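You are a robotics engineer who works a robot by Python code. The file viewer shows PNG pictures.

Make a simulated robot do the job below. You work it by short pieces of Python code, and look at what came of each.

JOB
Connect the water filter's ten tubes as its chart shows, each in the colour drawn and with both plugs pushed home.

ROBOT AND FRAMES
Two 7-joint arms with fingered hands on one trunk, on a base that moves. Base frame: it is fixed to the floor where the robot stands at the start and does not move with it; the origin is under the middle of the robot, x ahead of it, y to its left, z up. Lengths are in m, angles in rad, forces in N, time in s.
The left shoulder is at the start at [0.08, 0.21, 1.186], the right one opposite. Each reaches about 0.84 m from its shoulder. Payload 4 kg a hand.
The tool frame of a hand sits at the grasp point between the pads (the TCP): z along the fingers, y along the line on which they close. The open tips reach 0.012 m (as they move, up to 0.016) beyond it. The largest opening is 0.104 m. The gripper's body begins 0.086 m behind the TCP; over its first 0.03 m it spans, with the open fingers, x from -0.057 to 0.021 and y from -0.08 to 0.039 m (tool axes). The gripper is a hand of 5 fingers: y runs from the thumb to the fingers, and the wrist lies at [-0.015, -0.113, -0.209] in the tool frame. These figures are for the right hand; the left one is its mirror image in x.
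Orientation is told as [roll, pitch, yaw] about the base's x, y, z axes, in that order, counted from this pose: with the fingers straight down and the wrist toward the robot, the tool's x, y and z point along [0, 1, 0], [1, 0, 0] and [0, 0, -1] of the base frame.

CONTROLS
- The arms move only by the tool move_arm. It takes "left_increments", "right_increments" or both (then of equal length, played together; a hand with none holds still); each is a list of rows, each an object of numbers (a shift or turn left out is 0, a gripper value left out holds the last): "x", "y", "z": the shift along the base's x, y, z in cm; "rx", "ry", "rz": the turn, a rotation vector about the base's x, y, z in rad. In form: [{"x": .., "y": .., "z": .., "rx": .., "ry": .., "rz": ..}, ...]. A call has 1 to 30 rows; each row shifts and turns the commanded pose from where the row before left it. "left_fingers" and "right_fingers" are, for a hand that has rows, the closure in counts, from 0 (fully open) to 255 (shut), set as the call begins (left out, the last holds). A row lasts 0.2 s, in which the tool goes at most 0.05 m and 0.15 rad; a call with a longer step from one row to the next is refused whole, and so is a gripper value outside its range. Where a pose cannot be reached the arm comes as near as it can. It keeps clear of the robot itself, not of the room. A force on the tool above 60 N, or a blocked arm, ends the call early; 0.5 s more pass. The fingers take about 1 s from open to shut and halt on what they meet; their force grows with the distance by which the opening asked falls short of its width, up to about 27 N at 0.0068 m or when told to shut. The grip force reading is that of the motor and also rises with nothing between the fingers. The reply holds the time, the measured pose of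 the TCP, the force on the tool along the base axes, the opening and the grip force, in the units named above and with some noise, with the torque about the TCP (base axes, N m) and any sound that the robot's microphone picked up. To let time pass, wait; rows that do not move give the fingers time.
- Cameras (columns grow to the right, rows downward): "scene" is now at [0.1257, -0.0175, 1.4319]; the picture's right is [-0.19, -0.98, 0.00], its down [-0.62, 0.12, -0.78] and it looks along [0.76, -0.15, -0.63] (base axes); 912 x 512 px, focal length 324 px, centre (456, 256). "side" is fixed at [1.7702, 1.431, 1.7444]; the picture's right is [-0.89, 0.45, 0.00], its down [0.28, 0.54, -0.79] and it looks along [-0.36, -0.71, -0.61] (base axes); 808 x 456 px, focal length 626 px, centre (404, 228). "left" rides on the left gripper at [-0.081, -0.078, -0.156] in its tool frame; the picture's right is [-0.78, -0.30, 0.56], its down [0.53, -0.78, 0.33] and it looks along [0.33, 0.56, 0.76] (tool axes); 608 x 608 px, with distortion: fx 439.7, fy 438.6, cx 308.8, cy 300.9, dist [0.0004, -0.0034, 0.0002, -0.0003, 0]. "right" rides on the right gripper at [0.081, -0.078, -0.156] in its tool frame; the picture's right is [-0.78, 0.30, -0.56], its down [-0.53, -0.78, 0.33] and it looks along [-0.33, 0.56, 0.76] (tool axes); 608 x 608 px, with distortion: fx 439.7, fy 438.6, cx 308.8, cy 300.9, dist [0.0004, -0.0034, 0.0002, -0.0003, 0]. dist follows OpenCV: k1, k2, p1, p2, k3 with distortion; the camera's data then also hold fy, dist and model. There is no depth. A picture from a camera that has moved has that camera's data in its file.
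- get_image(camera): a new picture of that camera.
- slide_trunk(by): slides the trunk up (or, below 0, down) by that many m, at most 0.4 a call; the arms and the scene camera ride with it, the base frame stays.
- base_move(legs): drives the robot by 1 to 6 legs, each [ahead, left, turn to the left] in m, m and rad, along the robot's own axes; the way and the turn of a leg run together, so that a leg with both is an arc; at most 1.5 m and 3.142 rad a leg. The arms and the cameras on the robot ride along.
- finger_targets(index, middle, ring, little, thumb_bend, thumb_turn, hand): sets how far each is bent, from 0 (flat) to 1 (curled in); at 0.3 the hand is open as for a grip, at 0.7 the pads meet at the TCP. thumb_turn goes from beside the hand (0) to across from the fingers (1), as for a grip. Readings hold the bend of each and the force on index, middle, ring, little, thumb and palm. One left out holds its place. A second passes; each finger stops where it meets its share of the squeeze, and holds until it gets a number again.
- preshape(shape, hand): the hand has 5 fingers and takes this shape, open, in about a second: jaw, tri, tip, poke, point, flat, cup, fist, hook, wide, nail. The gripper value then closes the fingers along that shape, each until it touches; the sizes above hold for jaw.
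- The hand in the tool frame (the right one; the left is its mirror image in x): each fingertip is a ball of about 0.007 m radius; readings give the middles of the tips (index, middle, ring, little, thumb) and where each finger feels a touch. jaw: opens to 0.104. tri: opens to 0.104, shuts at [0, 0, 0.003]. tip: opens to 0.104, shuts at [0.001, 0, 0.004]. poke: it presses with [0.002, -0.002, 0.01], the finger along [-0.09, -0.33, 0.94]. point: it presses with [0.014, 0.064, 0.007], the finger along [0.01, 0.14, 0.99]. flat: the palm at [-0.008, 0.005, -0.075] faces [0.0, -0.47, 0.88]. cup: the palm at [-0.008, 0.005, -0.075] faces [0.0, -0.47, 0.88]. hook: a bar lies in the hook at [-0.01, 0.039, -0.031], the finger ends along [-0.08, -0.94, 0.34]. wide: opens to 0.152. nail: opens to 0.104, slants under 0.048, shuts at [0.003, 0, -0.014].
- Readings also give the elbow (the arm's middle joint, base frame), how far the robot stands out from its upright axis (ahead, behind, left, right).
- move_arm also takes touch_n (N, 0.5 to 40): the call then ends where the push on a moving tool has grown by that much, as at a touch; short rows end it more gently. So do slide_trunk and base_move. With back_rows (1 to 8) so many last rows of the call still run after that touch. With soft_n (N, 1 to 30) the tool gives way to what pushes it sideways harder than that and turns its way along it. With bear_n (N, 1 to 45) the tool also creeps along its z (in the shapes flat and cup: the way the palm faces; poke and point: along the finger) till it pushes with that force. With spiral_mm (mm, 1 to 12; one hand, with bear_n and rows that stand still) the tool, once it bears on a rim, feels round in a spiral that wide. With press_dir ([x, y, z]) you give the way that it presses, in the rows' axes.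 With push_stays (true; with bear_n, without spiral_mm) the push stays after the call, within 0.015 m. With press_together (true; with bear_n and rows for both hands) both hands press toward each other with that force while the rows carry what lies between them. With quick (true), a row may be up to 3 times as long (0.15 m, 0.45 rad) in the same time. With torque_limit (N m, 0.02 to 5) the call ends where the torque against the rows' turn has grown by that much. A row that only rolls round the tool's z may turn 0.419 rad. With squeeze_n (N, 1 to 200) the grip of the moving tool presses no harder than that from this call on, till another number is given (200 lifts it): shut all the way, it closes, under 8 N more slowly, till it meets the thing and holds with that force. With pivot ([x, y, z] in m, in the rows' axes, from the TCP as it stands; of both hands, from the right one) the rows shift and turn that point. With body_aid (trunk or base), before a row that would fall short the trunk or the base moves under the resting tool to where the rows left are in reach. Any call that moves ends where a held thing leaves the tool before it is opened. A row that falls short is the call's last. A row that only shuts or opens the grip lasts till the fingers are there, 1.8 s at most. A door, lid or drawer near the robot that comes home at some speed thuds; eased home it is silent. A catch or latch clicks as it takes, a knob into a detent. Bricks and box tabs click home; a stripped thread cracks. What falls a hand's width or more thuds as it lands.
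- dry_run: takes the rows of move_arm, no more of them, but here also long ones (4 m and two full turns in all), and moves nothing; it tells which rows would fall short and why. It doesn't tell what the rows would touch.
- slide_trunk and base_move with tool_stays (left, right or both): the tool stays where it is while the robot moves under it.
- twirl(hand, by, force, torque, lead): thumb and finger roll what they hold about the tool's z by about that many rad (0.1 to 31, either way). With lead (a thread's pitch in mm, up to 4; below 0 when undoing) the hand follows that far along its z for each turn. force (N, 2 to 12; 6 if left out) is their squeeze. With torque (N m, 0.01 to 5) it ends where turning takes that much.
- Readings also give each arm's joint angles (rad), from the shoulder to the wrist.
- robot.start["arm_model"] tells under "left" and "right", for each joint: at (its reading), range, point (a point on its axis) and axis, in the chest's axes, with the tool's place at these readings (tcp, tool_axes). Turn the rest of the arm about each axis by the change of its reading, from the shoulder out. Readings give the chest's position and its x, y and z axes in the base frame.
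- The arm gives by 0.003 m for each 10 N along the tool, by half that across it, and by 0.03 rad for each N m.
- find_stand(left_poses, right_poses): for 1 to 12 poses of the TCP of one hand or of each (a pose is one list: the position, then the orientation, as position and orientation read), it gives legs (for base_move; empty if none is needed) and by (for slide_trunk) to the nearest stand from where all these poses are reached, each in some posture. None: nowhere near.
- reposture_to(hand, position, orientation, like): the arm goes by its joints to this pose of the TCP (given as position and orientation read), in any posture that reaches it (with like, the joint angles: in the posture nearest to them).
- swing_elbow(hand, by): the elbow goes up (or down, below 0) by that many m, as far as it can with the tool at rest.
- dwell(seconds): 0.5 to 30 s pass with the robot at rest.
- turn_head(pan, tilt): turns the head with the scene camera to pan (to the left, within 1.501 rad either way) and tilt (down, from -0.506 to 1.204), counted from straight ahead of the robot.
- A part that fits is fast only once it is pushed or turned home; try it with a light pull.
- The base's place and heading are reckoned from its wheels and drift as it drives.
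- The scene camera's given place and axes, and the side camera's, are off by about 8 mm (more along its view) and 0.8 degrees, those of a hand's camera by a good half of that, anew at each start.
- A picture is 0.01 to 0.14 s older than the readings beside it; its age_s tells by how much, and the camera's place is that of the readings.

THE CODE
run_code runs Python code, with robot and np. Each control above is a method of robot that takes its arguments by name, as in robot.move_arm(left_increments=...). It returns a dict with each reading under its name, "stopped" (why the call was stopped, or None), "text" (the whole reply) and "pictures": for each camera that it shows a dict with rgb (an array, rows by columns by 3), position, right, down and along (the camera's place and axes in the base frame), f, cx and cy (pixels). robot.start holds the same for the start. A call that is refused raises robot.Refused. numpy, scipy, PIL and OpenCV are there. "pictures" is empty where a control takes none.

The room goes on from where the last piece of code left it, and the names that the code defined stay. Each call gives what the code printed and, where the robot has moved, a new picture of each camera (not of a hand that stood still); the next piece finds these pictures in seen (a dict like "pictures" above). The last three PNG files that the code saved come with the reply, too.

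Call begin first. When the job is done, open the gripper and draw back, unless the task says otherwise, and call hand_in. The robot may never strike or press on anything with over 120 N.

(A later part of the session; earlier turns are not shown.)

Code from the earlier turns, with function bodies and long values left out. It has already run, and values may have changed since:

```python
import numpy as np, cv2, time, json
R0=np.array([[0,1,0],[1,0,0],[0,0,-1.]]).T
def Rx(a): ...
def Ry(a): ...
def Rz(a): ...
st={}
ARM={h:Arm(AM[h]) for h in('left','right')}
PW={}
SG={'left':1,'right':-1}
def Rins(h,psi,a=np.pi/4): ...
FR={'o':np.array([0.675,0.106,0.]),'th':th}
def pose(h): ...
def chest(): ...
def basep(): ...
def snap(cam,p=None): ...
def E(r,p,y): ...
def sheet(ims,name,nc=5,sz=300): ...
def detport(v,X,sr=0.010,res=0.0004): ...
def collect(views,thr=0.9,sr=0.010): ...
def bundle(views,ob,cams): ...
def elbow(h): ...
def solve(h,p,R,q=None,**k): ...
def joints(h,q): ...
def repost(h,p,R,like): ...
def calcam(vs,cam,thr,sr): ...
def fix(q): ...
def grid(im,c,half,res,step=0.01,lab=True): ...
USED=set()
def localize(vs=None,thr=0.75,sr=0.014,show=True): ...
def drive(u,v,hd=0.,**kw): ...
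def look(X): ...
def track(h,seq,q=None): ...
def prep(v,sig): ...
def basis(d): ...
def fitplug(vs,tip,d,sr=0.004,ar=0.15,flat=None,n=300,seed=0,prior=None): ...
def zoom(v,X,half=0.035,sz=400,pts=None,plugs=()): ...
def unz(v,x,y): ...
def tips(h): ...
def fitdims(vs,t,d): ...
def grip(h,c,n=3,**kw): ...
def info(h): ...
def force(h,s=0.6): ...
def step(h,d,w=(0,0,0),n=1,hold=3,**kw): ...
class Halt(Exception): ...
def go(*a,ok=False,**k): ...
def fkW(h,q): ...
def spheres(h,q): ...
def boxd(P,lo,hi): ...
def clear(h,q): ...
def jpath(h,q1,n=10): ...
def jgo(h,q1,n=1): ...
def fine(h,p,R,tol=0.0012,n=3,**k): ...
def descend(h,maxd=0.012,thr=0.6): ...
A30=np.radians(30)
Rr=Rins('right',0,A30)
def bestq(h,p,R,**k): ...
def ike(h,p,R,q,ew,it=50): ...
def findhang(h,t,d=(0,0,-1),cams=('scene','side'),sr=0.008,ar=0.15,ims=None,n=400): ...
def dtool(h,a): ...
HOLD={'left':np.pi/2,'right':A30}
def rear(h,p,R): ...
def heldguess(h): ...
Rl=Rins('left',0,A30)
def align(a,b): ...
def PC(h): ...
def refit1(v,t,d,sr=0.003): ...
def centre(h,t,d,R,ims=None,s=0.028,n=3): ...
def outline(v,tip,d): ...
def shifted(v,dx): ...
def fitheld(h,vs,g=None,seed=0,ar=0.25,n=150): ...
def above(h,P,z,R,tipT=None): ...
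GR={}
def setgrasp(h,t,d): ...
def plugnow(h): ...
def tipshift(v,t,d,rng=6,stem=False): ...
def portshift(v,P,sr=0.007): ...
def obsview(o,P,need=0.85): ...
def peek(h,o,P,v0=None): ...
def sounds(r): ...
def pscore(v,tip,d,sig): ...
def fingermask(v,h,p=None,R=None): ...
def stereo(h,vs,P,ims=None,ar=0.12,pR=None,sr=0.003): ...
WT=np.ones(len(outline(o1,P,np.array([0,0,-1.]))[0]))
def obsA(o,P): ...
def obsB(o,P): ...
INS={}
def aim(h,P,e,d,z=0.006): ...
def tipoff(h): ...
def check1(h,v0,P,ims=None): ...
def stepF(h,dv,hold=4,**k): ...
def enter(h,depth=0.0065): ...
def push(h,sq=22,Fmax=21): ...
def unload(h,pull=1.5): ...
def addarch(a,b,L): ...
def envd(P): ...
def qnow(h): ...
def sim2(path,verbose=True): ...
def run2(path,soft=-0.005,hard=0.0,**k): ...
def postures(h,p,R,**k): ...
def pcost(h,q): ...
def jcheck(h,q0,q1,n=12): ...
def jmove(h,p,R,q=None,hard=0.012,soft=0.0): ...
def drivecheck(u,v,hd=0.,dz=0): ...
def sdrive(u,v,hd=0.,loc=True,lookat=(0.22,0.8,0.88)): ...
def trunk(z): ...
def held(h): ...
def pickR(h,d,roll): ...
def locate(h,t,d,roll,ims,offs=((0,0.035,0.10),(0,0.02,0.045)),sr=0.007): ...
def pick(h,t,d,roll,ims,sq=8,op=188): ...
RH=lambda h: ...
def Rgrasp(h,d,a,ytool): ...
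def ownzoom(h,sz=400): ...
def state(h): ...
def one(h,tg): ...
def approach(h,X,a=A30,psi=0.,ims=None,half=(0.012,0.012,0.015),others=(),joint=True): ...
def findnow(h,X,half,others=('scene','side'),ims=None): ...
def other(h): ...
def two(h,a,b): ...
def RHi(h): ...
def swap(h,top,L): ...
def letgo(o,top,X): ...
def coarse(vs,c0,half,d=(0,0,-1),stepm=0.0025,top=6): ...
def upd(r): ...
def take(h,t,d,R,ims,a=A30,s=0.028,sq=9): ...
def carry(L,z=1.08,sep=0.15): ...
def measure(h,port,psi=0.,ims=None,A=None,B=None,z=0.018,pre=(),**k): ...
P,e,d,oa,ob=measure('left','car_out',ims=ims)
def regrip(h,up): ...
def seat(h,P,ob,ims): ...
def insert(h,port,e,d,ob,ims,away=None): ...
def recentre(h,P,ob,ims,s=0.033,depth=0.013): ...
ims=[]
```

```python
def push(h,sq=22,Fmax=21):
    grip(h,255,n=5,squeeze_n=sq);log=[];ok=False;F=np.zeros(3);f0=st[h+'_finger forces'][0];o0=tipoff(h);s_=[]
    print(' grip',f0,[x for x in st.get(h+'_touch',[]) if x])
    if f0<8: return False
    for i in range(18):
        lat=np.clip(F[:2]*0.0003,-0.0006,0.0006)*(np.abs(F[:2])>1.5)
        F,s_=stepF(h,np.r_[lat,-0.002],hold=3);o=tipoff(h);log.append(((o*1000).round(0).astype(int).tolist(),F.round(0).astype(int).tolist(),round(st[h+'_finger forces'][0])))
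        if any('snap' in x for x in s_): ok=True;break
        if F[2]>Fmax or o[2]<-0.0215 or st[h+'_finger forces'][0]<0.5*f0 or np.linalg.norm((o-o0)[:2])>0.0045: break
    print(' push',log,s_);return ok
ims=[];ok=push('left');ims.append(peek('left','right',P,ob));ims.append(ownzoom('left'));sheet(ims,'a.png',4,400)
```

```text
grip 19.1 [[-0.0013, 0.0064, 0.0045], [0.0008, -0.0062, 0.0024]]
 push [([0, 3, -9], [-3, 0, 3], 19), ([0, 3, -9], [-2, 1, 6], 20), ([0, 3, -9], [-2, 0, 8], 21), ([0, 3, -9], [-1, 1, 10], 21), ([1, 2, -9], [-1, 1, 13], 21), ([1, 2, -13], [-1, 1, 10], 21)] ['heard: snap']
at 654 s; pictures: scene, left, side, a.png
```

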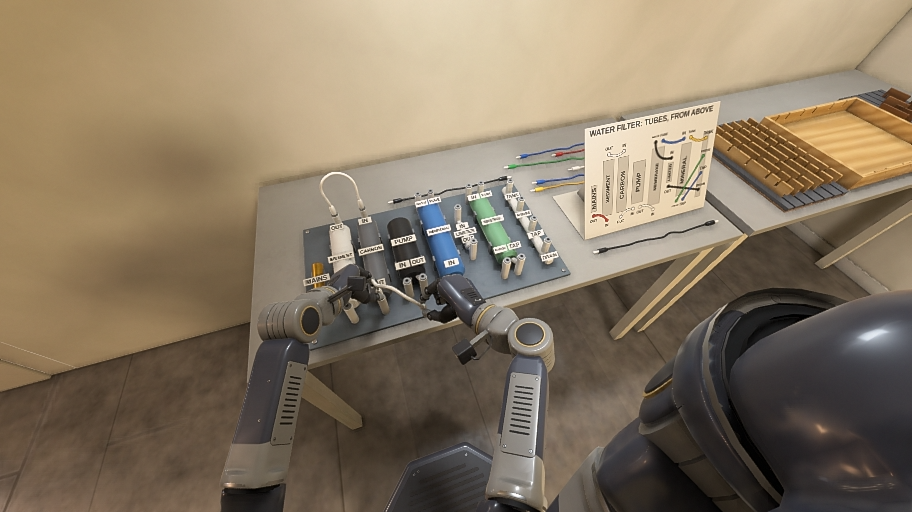

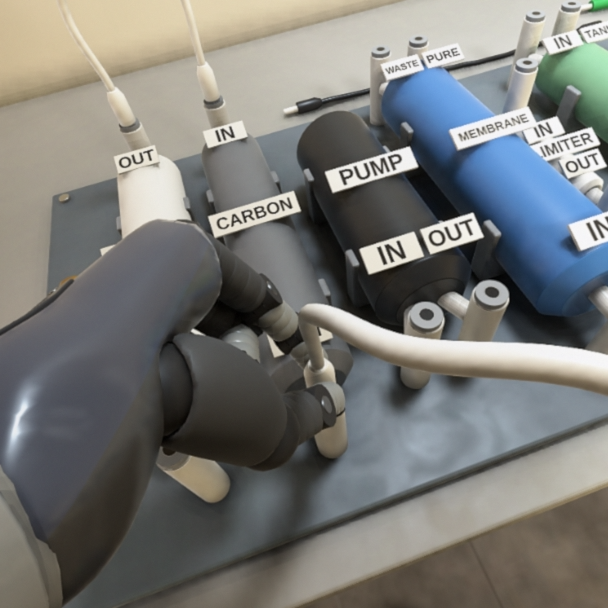

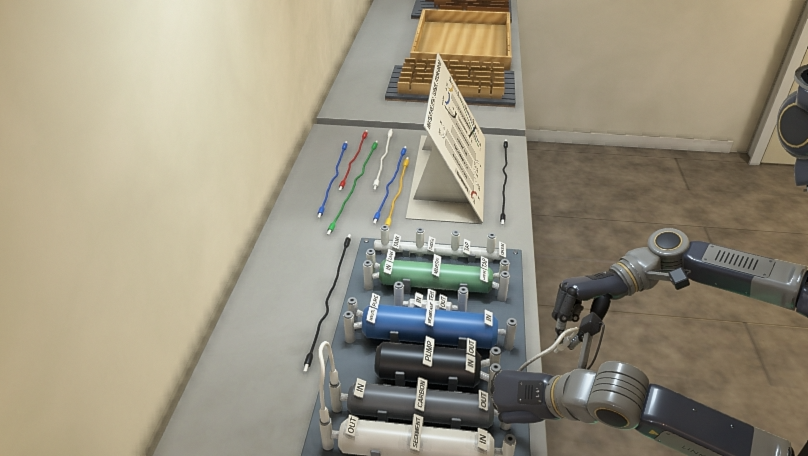

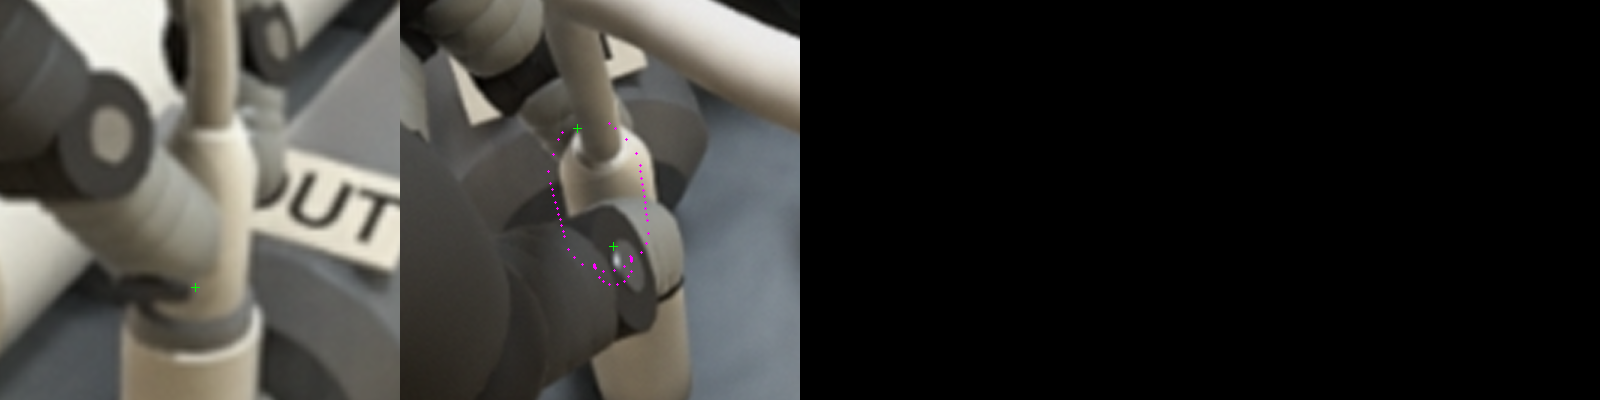

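```python
def enter(h,extra=0.0065):
    log=[];on=None
    for i in range(22):
        o=tipoff(h)
        if o[2]<(-0.012 if on is None else on-extra): break
        lat=-0.4*o[:2] if np.linalg.norm(o[:2])>0.0008 and on is None else np.zeros(2)
        F,s_=stepF(h,np.r_[lat,-0.0015]);o=tipoff(h);log.append(((o*1000).round(0).astype(int).tolist(),round(float(F[2]),1)))
        if on is None and F[2]>1.3: on=o[2]
        if (F[2]>2.4 and o[2]>-0.0005) or F[2]>6.2:
            print(' enter',log);return on-o[2]>0.003
    print(' enter',log);return True
def depthof(h,P,ob):
    v=snap(ob['cam']);v['position']=v['position']-ob.get('pshift',0);v['mask']=None;d=np.array([0,0,-1.])
    w=P-v['position'];n=np.cross(w,d);n/=np.linalg.norm(n);WT0=WT.copy();WT[:12]=0;WT[32:39]=0;WT[39:]=2.5
    b=max(((z,a) for z in np.arange(1,17.1,0.5) for a in np.arange(-1.5,1.6,0.5)),key=lambda z:pscore(v,P+z[0]*0.001*d+z[1]*0.001*n,d,0.7));WT[:]=WT0
    return b[0]*0.001,zoom(v,P+[0,0,0.015],half=0.028,plugs=[(P+b[0]*0.001*d+b[1]*0.001*n,d)],pts=[P])
def seat(h,P,ob,ims):
    for k in range(2):
        dep=float(np.clip(-tipoff(h)[2],0.006,0.013)) if k==0 else 0.013
        if k: unload(h,pull=-2.0)
        else: stepF(h,(0,0,0.002),hold=1)
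        grip(h,185,n=3);im=[];recentre(h,P,ob,im,depth=dep,s=0.033);ims.append(im[0])
        if push(h): return True
        ims.append(peek(h,other(h),P,ob))
    return False
def release(h,port,ob,ims,away=None):
    unload(h);grip(h,182,n=3);HOLD[h]=None;USED.add(port)
    p,R=pose(h);out=-R[:,2]*[1,1,0];out/=np.linalg.norm(out)
    r=step(h,0.035*out+[0,0,0.03] if away is None else away,n=5,hold=1,touch_n=4)
    if r['stopped']: raise Halt(r['stopped'])
    ims.append(peek(h,other(h),PW[port],ob))
def insert(h,port,e,d,ob,ims,away=None):
    P=PW[port];aim(h,P,e,d);y=check1(h,ob,P,ims)
    if abs(y[0])>2.2: raise Halt('check disagrees')
    if not enter(h):
        ims.append(peek(h,other(h),P,ob));step(h,(0,0,0.007),n=3);raise Halt('on the rim')
    if not seat(h,P,ob,ims): raise Halt('no snap')
    release(h,port,ob,ims,away)
ims=[];release('left','car_out',ob,ims)
P,e,d,oa,ob=measure('right','pump_in',ims=ims);sheet(ims,'a.png',4,400);state('right')
```

```text
unload [(-12.8, 8.2), (-12.3, 3.7), (-12.4, 1.7), (-12.1, -0.1), (-11.6, -0.2), (-10.8, -4.0)]
Traceback (most recent call last):
  File "code75", line 12, in measure
    run2(list(pre)+[two(h,above(h,P,0.05,R,GR[h][0]),A),two(h,above(h,P,z,R,GR[h][0]),None)],ds=0.025,hold=2,**k);oa=obsview(o,P)
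    ~~~~^^^^^^^^^^^^^^^^^^^^^^^^^^^^^^^^^^^^^^^^^^^^^^^^^^^^^^^^^^^^^^^^^^^^^^^^^^^^^^^^^^^^^^^^^^^^^^^^^^^^^^^^^
  File "code58", line 36, in run2
    go(left=tl,right=tr,**k)
    ~~^^^^^^^^^^^^^^^^^^^^^^
  File "code25", line 5, in go
    r=_go(*a,**k)
  File "code10", line 31, in go
    if DRYBAD(d): raise RuntimeError('dry run: '+d['text'])
                  ^^^^^^^^^^^^^^^^^^^^^^^^^^^^^^^^^^^^^^^^^
RuntimeError: dry run: right hand would fall short: row 5 (row 5: joint 1 at its end (1 is at the shoulder); short by 0.024 m and 0.087 rad; another posture of the arm reaches the last pose; with body_aid the robot looks for a place from which the rows are in reach)
left fingertips at the last pose, as now bent (base frame): [[1.341, 0.974, 0.966], [1.354, 1.016, 1.004], [1.367, 1.03, 1.001], [1.377, 1.039, 1.0], [1.314, 1.011, 0.967]]
right fingertips at the last pose, as now bent (base frame): [[1.299, 0.857, 0.961], [1.267, 0.83, 1.008], [1.255, 0.816, 1.005], [1.247, 0.806, 1.004], [1.28, 0.868, 0.96]]
at 663 s; pictures: scene, left, side
```

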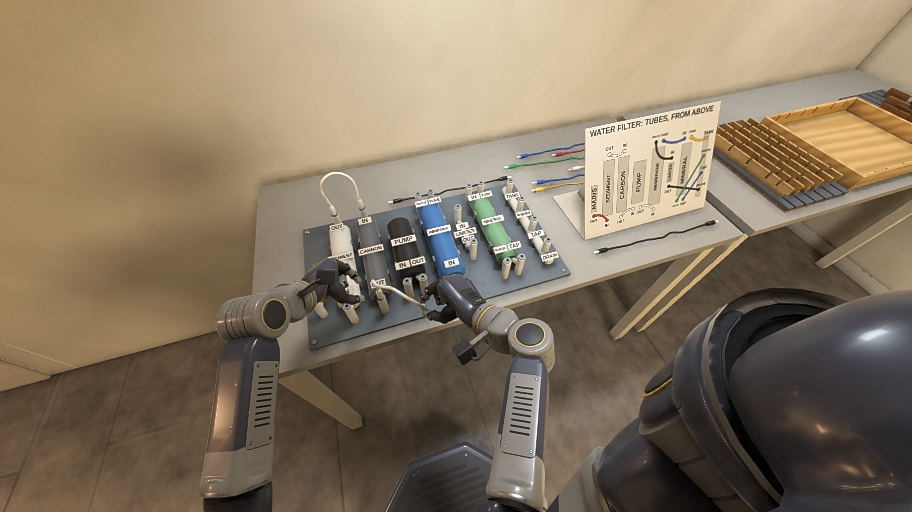

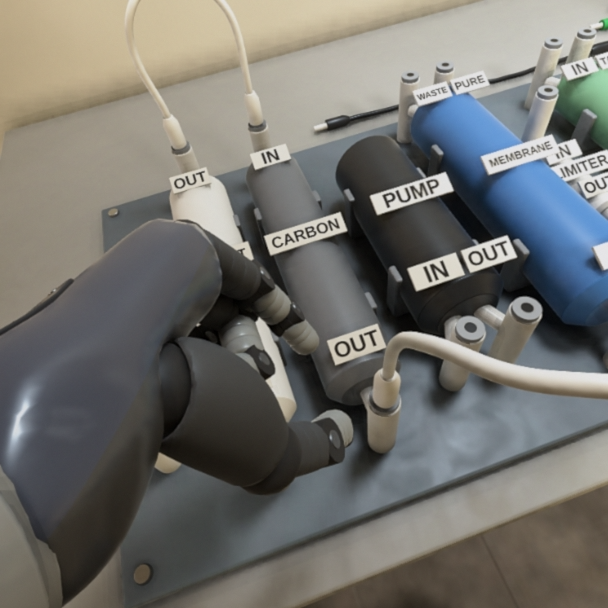

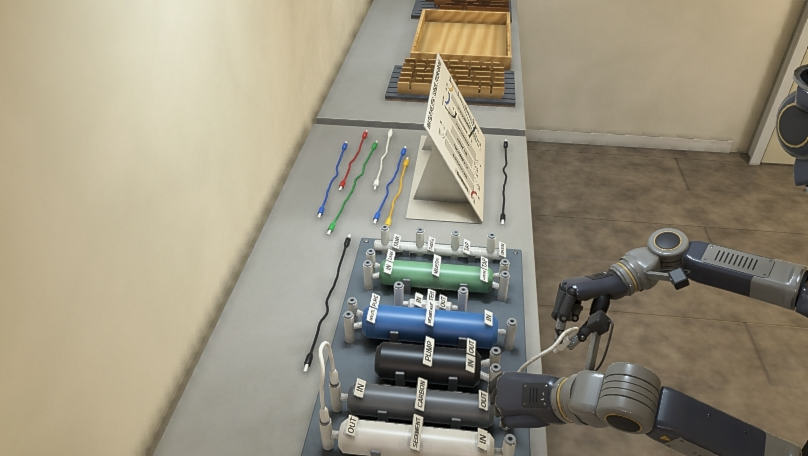

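```python
def reelbow(h,q1=None,show=True):
    p,R=pose(h);q0=qnow(h);q1=bestq(h,p,R) if q1 is None else q1
    n=int(np.ceil(np.abs(q1-q0).max()/0.45));qs=[]
    for k in range(1,n+1):
        c,C=chest();q,e=ARM[h].ik(C.T@(p-c),C.T@R,q0+(q1-q0)*k/n,it=14+10,margin=0.0) if k<n else (q1,0);qs.append(q)
    qa=q0
    for q in qs:
        mc,md,X=jcheck(h,qa,q,4);dev=np.linalg.norm(X-p,axis=1).max()
        if dev>0.03 or md<0.005 or mc[:4].min()<0.005: raise Halt('reelbow dev %.3f arms %.3f %s'%(dev,md,mc.round(3)))
        qa=q
    for q in qs:
        r=repost(h,p,R,q)
        if r['stopped']: raise Halt(r['stopped'])
    if show: print('reelbow',h,q0.round(2),'->',qnow(h).round(2))
print(qnow('right'),elbow('right'),qnow('left'))
for q in postures('right',*pose('right')): print(q.round(2),round(pcost('right',q),2),joints('right',q)[3].round(2))
```

```text
[ 1.232 -0.698 -0.698  1.941  0.855 -1.047 -1.028] [-0.4334  0.9873  1.0814] [ 0.499  0.188 -0.679  1.721  0.428 -1.086  0.332]
[-1.24 -0.59  0.64  1.93 -0.22 -0.25  1.16] 1.53 [-0.42  0.63  1.06]
[-1.57 -0.76  0.72  1.93 -0.75 -0.39  1.91] 2.25 [-0.37  0.58  1.09]
[-1.64 -0.8   0.72  1.93 -0.81 -0.43  2.02] 2.53 [-0.35  0.57  1.1 ]
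[-1.7  -0.84  0.72  1.93 -0.86 -0.48  2.11] 2.85 [-0.34  0.57  1.11]
[-1.21 -0.58  0.63  1.93 -0.14 -0.25  1.06] 1.48 [-0.43  0.64  1.06]
[-1.57 -0.76  0.72  1.93 -0.75 -0.39  1.91] 2.25 [-0.37  0.58  1.09]
[ 1.21  0.99 -2.44  1.93 -0.92 -0.66  2.39] 0.67 [-0.28  0.55  1.15]
[ 1.06  1.1  -2.49  1.93 -0.92 -0.8   2.55] 0.78 [-0.23  0.55  1.18]
at 663 s; pictures: none, as the robot has not moved
```

```python
q0=qnow('right');p,R=pose('right')
qt=np.array([0.35,-0.38,-0.05,1.94,0.6,-0.85,-0.55]);c,C=chest();qt,e=ARM['right'].ik(C.T@(p-c),C.T@R,qt,it=30);print(qt,e,joints('right',qt)[3])
reelbow('right',qt);state('right')
r=drive(-0.53,1.0,tool_stays='both');state('right');print(pose('right')[0]-p,qnow('right'),qnow('left'),elbow('right'))
look((0.2,0.8,0.88));localize()
ims=[];P,e,d,oa,ob=measure('right','pump_in',ims=ims);sheet(ims,'a.png',4,400);state('right');print(qnow('right'),qnow('left'))
```

```text
[ 0.257  -0.4089 -0.2416  1.9329  0.9151 -0.6018 -0.5473] 7.931773771854026e-07 [-0.4878  0.8292  1.0336]
Traceback (most recent call last):
  File "code81", line 4, in <module>
    reelbow('right',qt);state('right')
    ~~~~~~~^^^^^^^^^^^^
  File "code80", line 13, in reelbow
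    r=repost(h,p,R,q)
  File "code14", line 12, in repost
    return upd(robot.reposture_to(hand=h,position=[float(x) for x in W2B(p)],orientation=[float(x) for x in rpy(Rz(FR['th'])@R)],like=[float(x) for x in like]))
               ~~~~~~~~~~~~~~~~~~^^^^^^^^^^^^^^^^^^^^^^^^^^^^^^^^^^^^^^^^^^^^^^^^^^^^^^^^^^^^^^^^^^^^^^^^^^^^^^^^^^^^^^^^^^^^^^^^^^^^^^^^^^^^^^^^^^^^^^^^^^^^^^
Refused: it found no way there; nothing moved
at 663 s; pictures: scene, side
```

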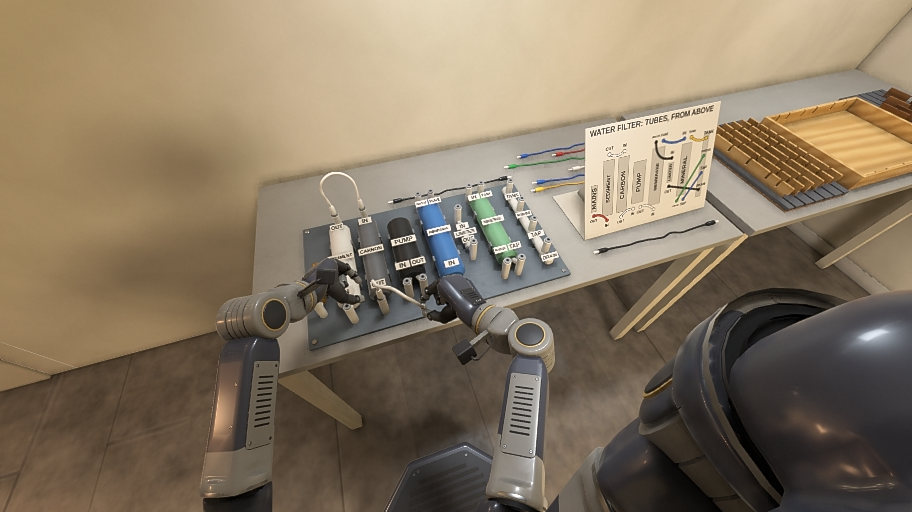

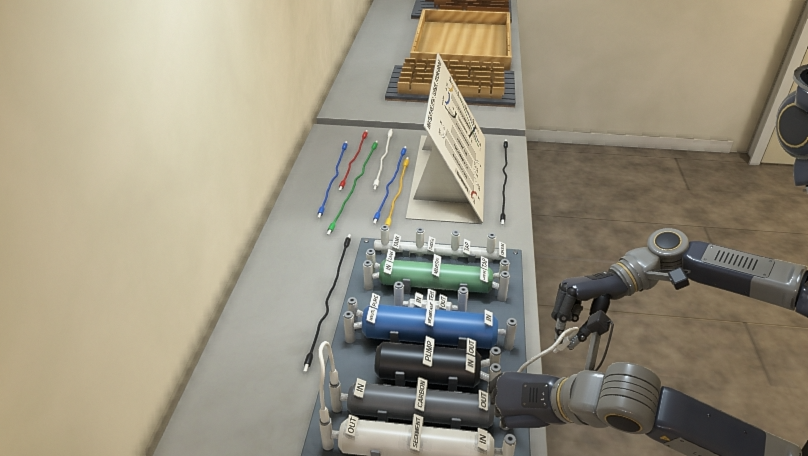

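```python
r=drive(-0.53,1.0,tool_stays='both');state('right');print(r['stopped'],basep(),pose('right')[0]-p,qnow('right'),qnow('left'),elbow('right'))
for q in postures('right',*pose('right')): print(q.round(2),round(pcost('right',q),2),joints('right',q)[3].round(2))
```

```text
right 666 gap 0.0066 ff 8.2 8.2 touch [[0.0008, 0.0033, 0.0039], [0.0003, -0.0087, 0.0027]]
None [-0.5273  1.0055 -0.0002] [ 0.0001 -0.0001 -0.0001] [ 1.599 -0.475 -1.234  1.698  0.73  -0.916 -0.787] [ 0.36   0.518 -0.641  1.349  0.572 -0.976  0.374] [-0.465   0.9358  1.0369]
[-0.04 -0.05 -0.04  1.69  0.78 -0.58 -0.28] 0.52 [-0.48  0.79  1.  ]
[-0.45 -0.05  0.35  1.69  0.78 -0.56 -0.25] 0.52 [-0.48  0.79  1.  ]
[-0.99 -0.08  0.85  1.69  0.76 -0.53 -0.19] 0.55 [-0.48  0.77  1.  ]
[ 0.84  1.18 -2.28  1.69 -0.79 -0.65  2.67] 0.29 [-0.27  0.57  1.2 ]
[-0.03 -0.05 -0.05  1.69  0.78 -0.58 -0.28] 0.52 [-0.48  0.79  1.  ]
[ 1.21  0.7  -1.98  1.69 -0.3  -0.3   1.57] 0.15 [-0.4   0.6   1.08]
[ 0.98  1.01 -2.15  1.69 -0.74 -0.5   2.39] 0.19 [-0.32  0.57  1.15]
[ 0.84  1.18 -2.28  1.69 -0.79 -0.65  2.67] 0.29 [-0.27  0.57  1.2 ]
at 666 s; pictures: scene, side
```

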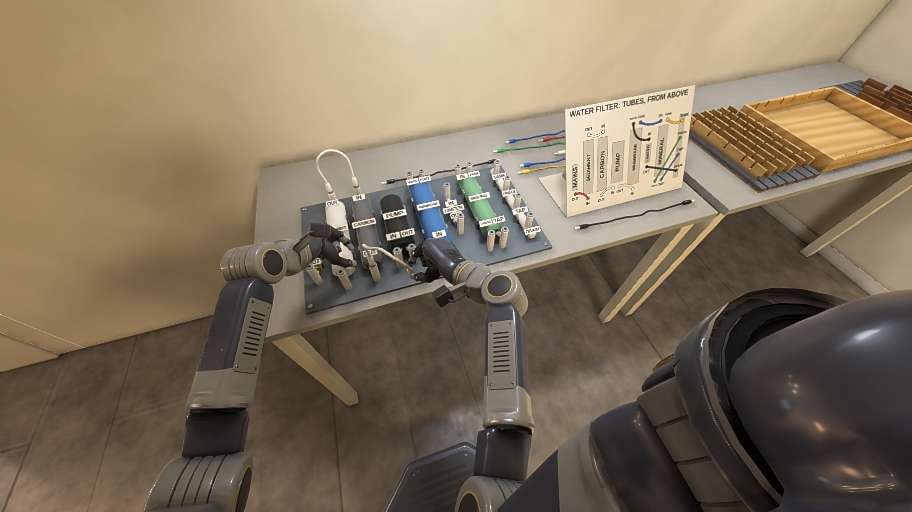

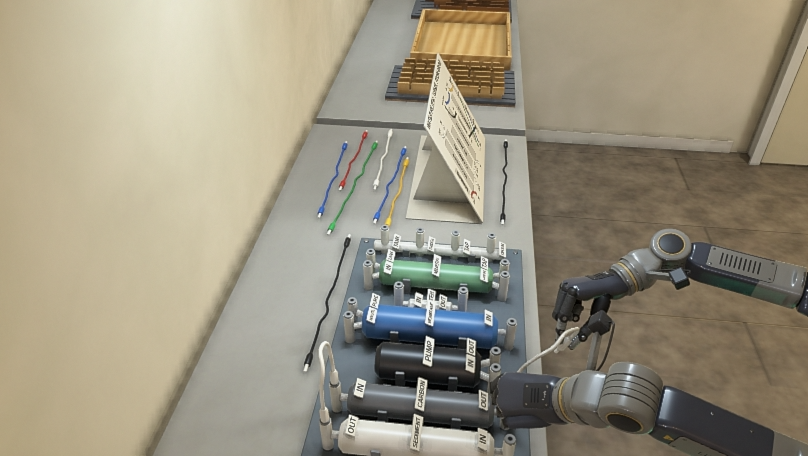

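```python
qt=[q for q in postures('right',*pose('right')) if abs(q[0])<0.2][0]
reelbow('right',qt);state('right')
look((0.2,0.8,0.88));localize()
ims=[];P,e,d,oa,ob=measure('right','pump_in',ims=ims);sheet(ims,'a.png',4,400);state('right');print(qnow('right'),qnow('left'))
```

```text
reelbow right [ 1.6  -0.48 -1.23  1.7   0.73 -0.92 -0.79] -> [-0.01 -0.06 -0.08  1.7   0.78 -0.58 -0.27]
right 672 gap 0.0061 ff 8.3 8.1 touch [[0.0012, 0.0031, 0.0036], [0.0016, -0.0089, 0.0034]]
loc 15 [ 0.0014 -0.0012 -0.0032] med px 0.07 out 0
port not seen left 0.78
stereo tip-port [-0.1 -5.6 14.8] kin [-0.1 -1.2 16.7] d [-0.02  -0.116 -0.993] 0.34
right 677 gap 0.0071 ff 8.3 8.3 touch [[0.0009, 0.0023, 0.0035], [0.0003, -0.0088, 0.0031]]
[-0.063  0.532 -0.087  1.203  0.435 -0.965  0.236] [ 0.492  0.04  -0.611  1.621  0.738 -0.574 -0.195]
at 677 s; pictures: scene, right, left, side, a.png
```

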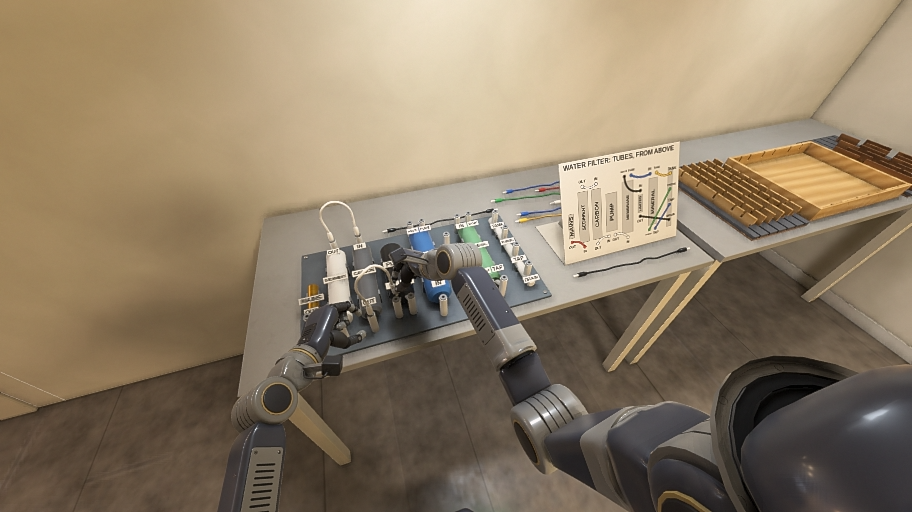

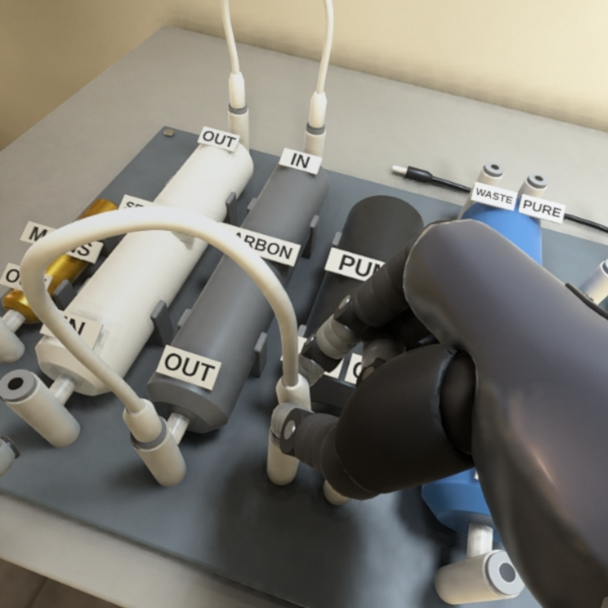

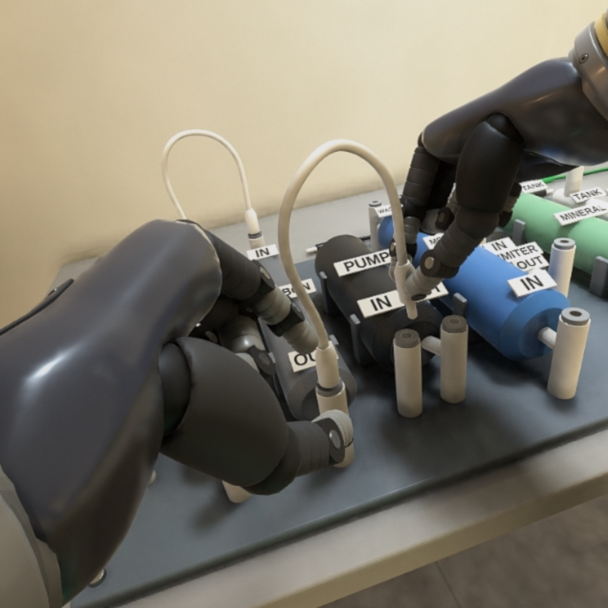

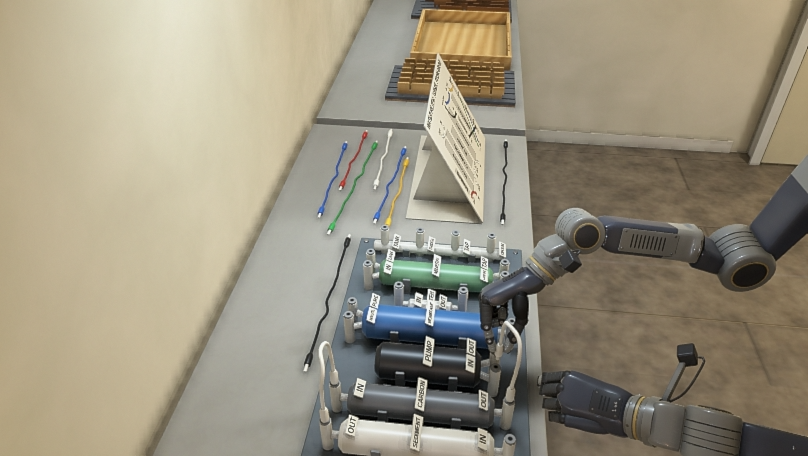

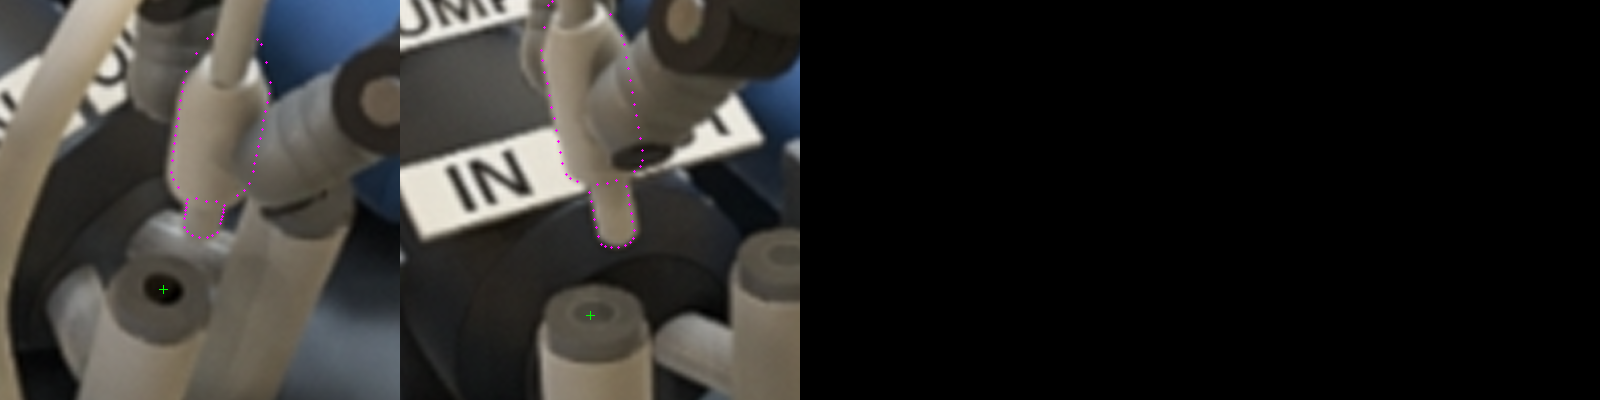

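```python
def obsview(o,P,v=None):
    v=snap(o) if v is None else v;Y,s=detport(v,P,0.007);v['ps']=s
    if s>0.85 or (s>0.7 and np.linalg.norm(Y-P)<0.0035): v['position']=v['position']-(Y-P);v['pshift']=Y-P
    else: print('port not seen',o,round(s,2))
    return v
ob=obsview('left',P,ob);print(ob.get('pshift'),oa.get('pshift'))
ims=[];e,d=stereo('right',[oa,ob],P,None,ar=0.25,sr=0.004)
try: insert('right','pump_in',e,d,ob,ims)
finally: sheet(ims,'a.png',4,400)
```

```text
[ 0.0004 -0.0012  0.    ] [0.0006 0.0002 0.    ]
stereo tip-port [ 0.1 -5.  14.7] kin [-0.1 -1.2 16.7] d [ 0.012 -0.142 -0.99 ] 0.37
 aimed [-0.5  1.1  4.6]
 check side/up mm [ 0.2 -1.4] offset [-0.6  0.9  4.6]
 enter [([0, 0, 3], -0.0), ([0, 0, 2], -0.1), ([0, 0, 1], 0.0), ([-1, 0, 1], 0.8), ([0, -1, -3], 1.2), ([1, 0, -3], 0.6), ([1, -1, -5], 2.0), ([1, 0, -5], 3.1), ([2, 0, -6], 4.1), ([1, 0, -8], 4.5), ([2, -1, -10], 3.1), ([1, 0, -10], 4.2), ([1, 0, -11], 5.8), ([1, 0, -10], 8.0)]
Traceback (most recent call last):
  File "code84", line 9, in <module>
    try: insert('right','pump_in',e,d,ob,ims)
         ~~~~~~^^^^^^^^^^^^^^^^^^^^^^^^^^^^^^
  File "code79", line 38, in insert
    if not seat(h,P,ob,ims): raise Halt('no snap')
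           ~~~~^^^^^^^^^^^^
  File "code79", line 22, in seat
    else: stepF(h,(0,0,0.002),hold=1)
          ~~~~~^^^^^^^^^^^^^^^^^^^^^^
  File "code56", line 26, in stepF
    F=Rz(-FR['th'])@np.array(r[h+'_mean force']);return F,s_
                             ~^^^^^^^^^^^^^^^^^
KeyError: 'right_mean force'
at 697 s; pictures: scene, right, side, a.png
```

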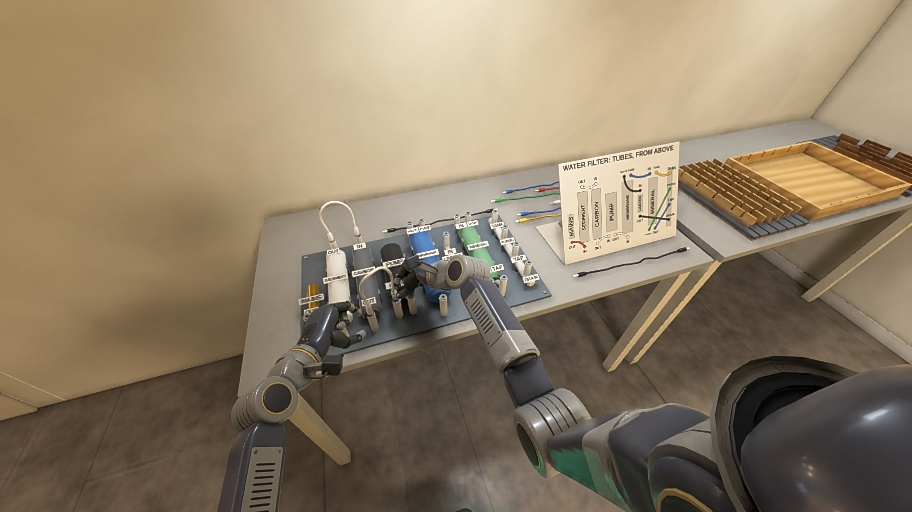

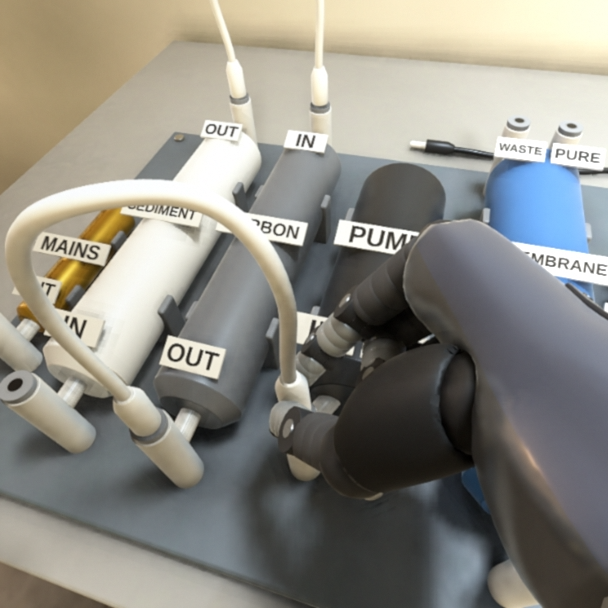

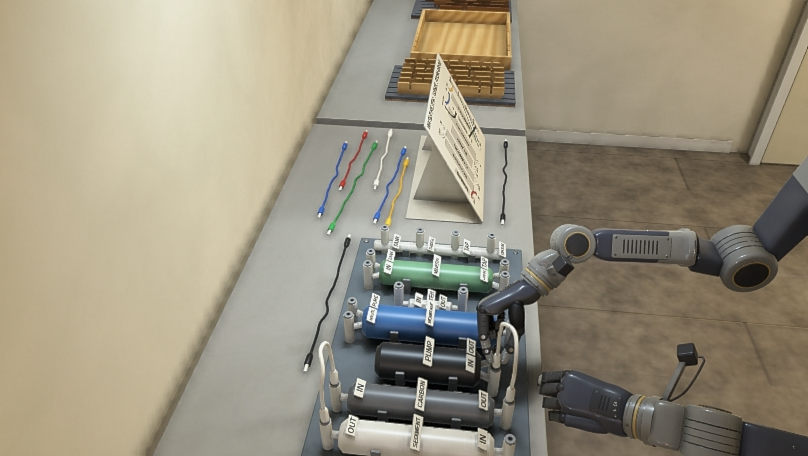

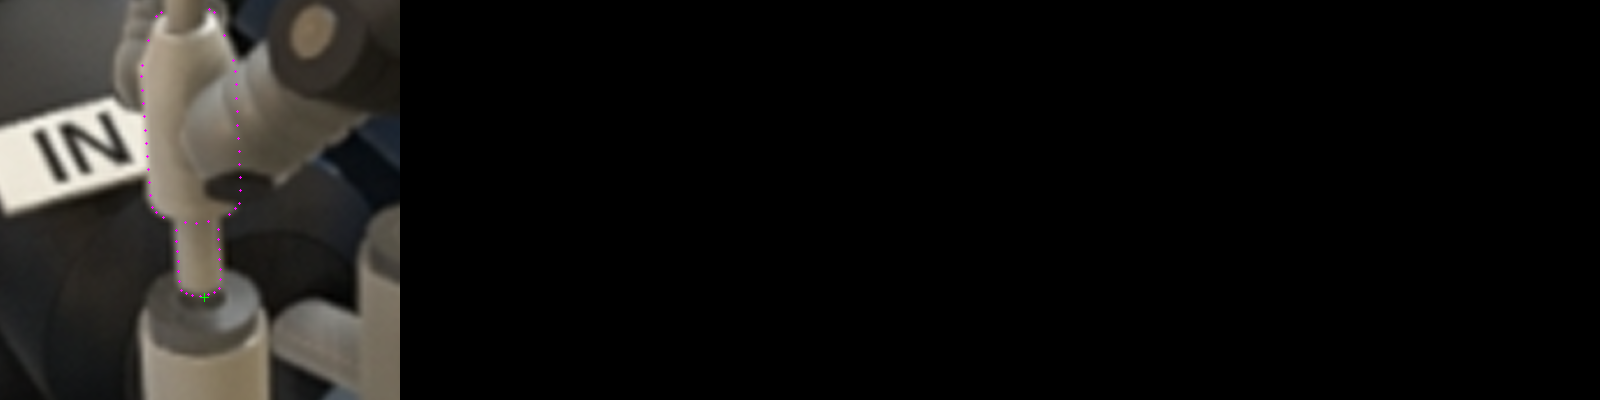

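```python
def stepF(h,dv,hold=4,**k):
    r=step(h,dv,hold=hold,**k);s_=sounds(r)
    if r['stopped']: raise Halt(r['stopped'])
    return Rz(-FR['th'])@np.array(r.get(h+'_mean force',r[h+'_wrist_force'])),s_
def seat(h,P,ob,ims):
    for k in range(2):
        dep=float(np.clip(-tipoff(h)[2]+0.001,0.006,0.013)) if k==0 else 0.013
        for i in range(9):
            F,_=stepF(h,(0,0,0.002),hold=2)
            if F[2]<2.5: break
        grip(h,185,n=3);im=[];recentre(h,P,ob,im,depth=dep,s=0.033);ims.append(im[0])
        if push(h): return True
        ims.append(peek(h,other(h),P,ob))
    return False
ims=[]
try:
    if seat('right',P,ob,ims): release('right','pump_in',ob,ims);addarch('car_out','pump_in',0.233)
finally: sheet(ims,'a.png',4,400)
```

```text
recentre (np.float64(0.75), np.float64(-1.0)) [-0.9 -2.4  0. ]
 recentre (np.float64(0.25), np.float64(-1.0)) [-1.2 -2.3  0.3]
 recentre (np.float64(-0.5), np.float64(-1.0)) [ 0.   1.4 -0.3]
 recentre (np.float64(1.0), np.float64(-1.0)) [-1.5 -3.   0.1]
 grip 20.4 [[0.001, 0.0056, 0.0033], [0.0002, -0.0077, 0.0029]]
 push [([-1, 0, -8], [0, 1, 3], 21), ([-1, 0, -8], [0, 0, 4], 21), ([0, 0, -8], [0, 0, 7], 22), ([1, -1, -9], [0, 0, 10], 22), ([0, -1, -9], [-1, 0, 11], 21), ([-1, 0, -11], [-2, -1, 13], 21), ([0, -1, -15], [-1, 0, 10], 22)] ['heard: snap']
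 unload [(-14.6, 8.0), (-14.7, 4.8), (-13.5, 3.2), (-13.2, 0.3), (-12.4, 0.0), (-12.0, -0.5), (-11.5, -4.3)]
at 723 s; pictures: scene, right, side, a.png
```

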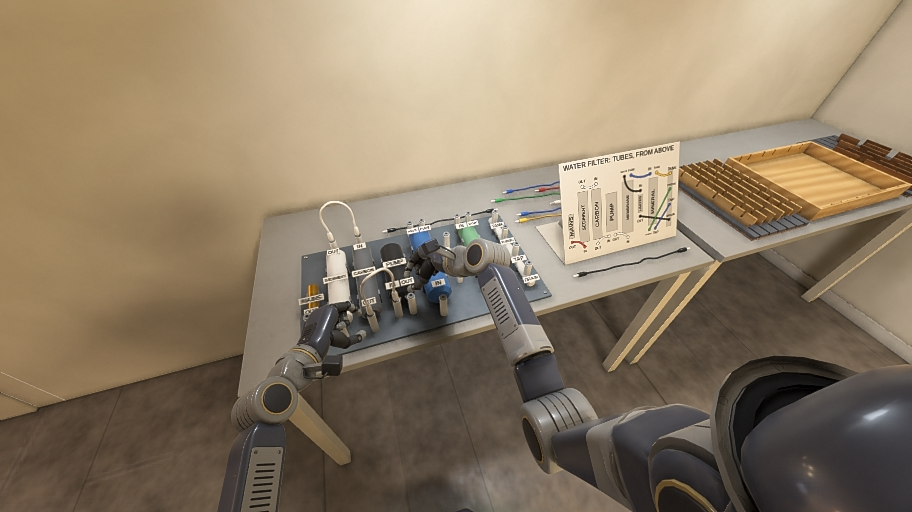

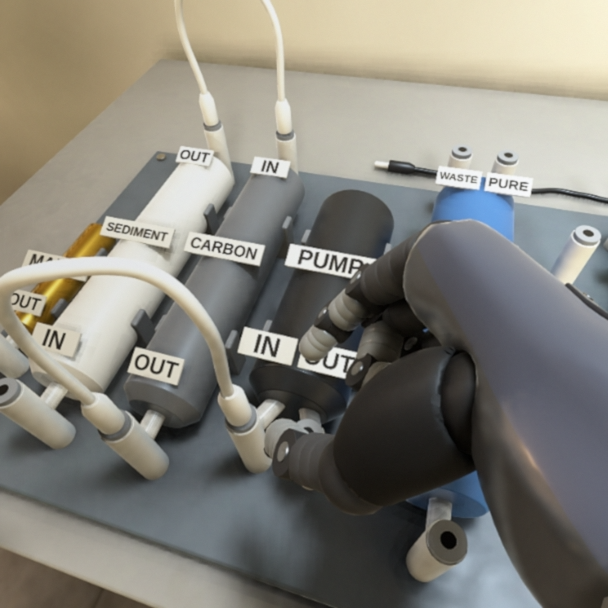

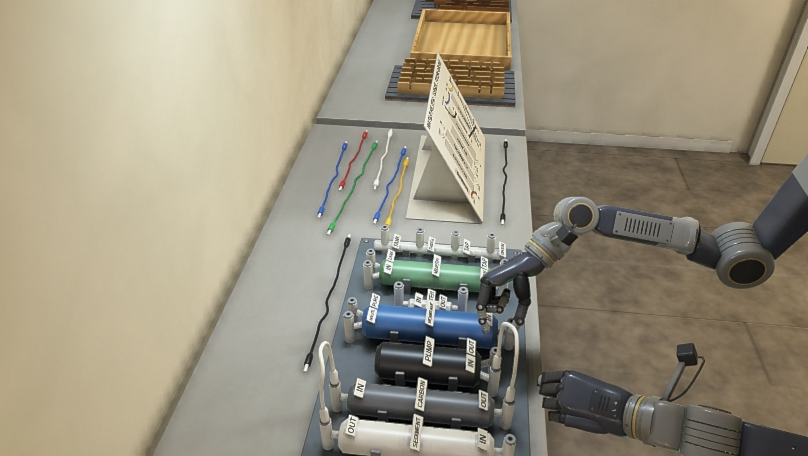

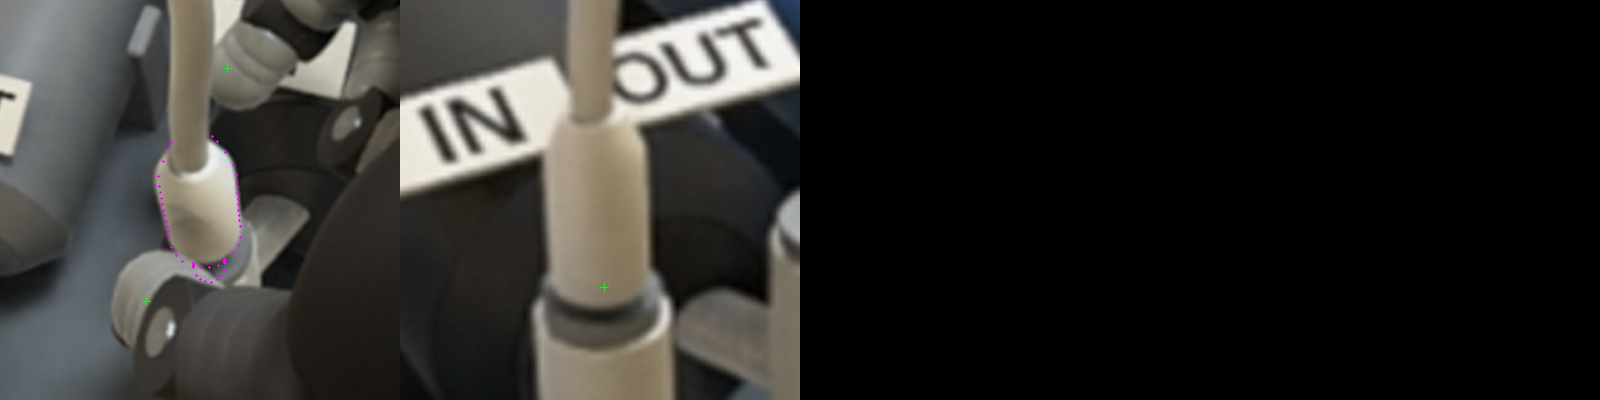

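```python
def recentre(h,P,ob,ims,s=0.033,depth=0.013):
    R=pose(h)[1];d=np.array([0,0,-1.]);t=INS[h]+[0,0,-depth];log=[]
    fine(h,t-s*d-R@PC(h),R,ds=0.004,n=2)
    for i in range(8):
        v=snap(h);v['mask']=None;n=np.cross(d,R[:,1]);n/=np.linalg.norm(n);y=np.cross(n,d)
        WT0=WT.copy();WT[:12]=0;WT[32:48]=0
        b=max(((a,b) for a in np.arange(-5,5.1,0.25) for b in np.arange(-3,3.1,1.)),key=lambda z:pscore(v,t+(z[0]*n+z[1]*y)*0.001,d,1.0)-0.001*(z[0]**2+z[1]**2));WT[:]=WT0
        t=t+(b[0]*n+(0.5 if i==0 else 0)*b[1]*y)*0.001;p,Rc=pose(h);e=t-s*d-p-Rc@PC(h);log.append(round(float(e@n)*1000,1))
        if abs(e@n)<0.0009 or i==7: break
        step(h,0.5*e,hold=2)
    print(' recentre',log);ims.append(zoom(v,t-0.03*d,plugs=[(t,d)],pts=tips(h)[[0,4]]))
def unload(h,pull=-1.6):
    log=[]
    for i in range(14):
        F,s_=stepF(h,(0,0,0.002),hold=3);log.append(round(float(F[2]),1))
        if s_: print(s_)
        if F[2]<-pull: break
    print(' unload',log)
def bpose(ahead,left,dz,R):
    b=basep();return np.array([b[0],b[1],0])+Rz(b[2])@np.array([ahead,left,chest()[0][2]+dz]),Rz(b[2])@R
def park(h,dz=-0.09): jmove(h,*bpose(0.44,SG[h]*0.27,dz,Ry(-0.3)@Rx(-SG[h]*0.3)@R0))
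run2([(((0.0,1.12,1.05),None),((0.08,0.88,1.05),None))])
park('left');park('right')
upd(robot.preshape(shape='nail',hand='right'));grip('right',185);print(st['right_fingertips'],st['right_finger_gap'])
sdrive(-0.20,0.80)
jmove('right',(0.43,0.57,1.05),R0);print(qnow('right'),elbow('right'),clear('right',qnow('right')))
ims=[];t,d=locate('right',(0.4405,0.547),(0,-1,0),0,ims,offs=((0,0.01,0.11),(0,0.01,0.045)));print(qnow('right'),clear('right',qnow('right')))
sheet(ims,'a.png',4,400)
```

```text
posture differs left [ 1.489  1.164 -0.986  2.166  1.302 -1.297  0.543] [ 1.24  0.92 -0.69  2.16  1.13 -1.6   0.42]
[[0.0025, 0.0208, -0.0136], [-0.0092, -0.0035, -0.0464], [-0.0255, -0.0065, -0.0549], [-0.0357, -0.0073, -0.0617], [0.002, -0.0232, -0.0145]] 0.0285
loc 15 [ 0.0008  0.0049 -0.0017] med px 0.14 out 0
base [-0.1997  0.7955 -0.0093] chest z 1.3
[ 0.639  1.065 -1.033  1.372  0.646 -1.339  0.449] [0.0749 0.4179 1.1462] [0.2601 0.1844 0.113  0.1937 0.4201]
off right 0.0044 0.003 [0.4423 0.562  0.9148]
lying plug [0.4417 0.5382 0.8058] [-0.0165 -0.9994  0.0316] 0.35
[ 0.578  0.785 -1.115  1.007  0.454 -0.838  0.4  ] [0.0631 0.0038 0.0228 0.1823 0.36  ]
at 746 s; pictures: scene, right, left, side, a.png
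```

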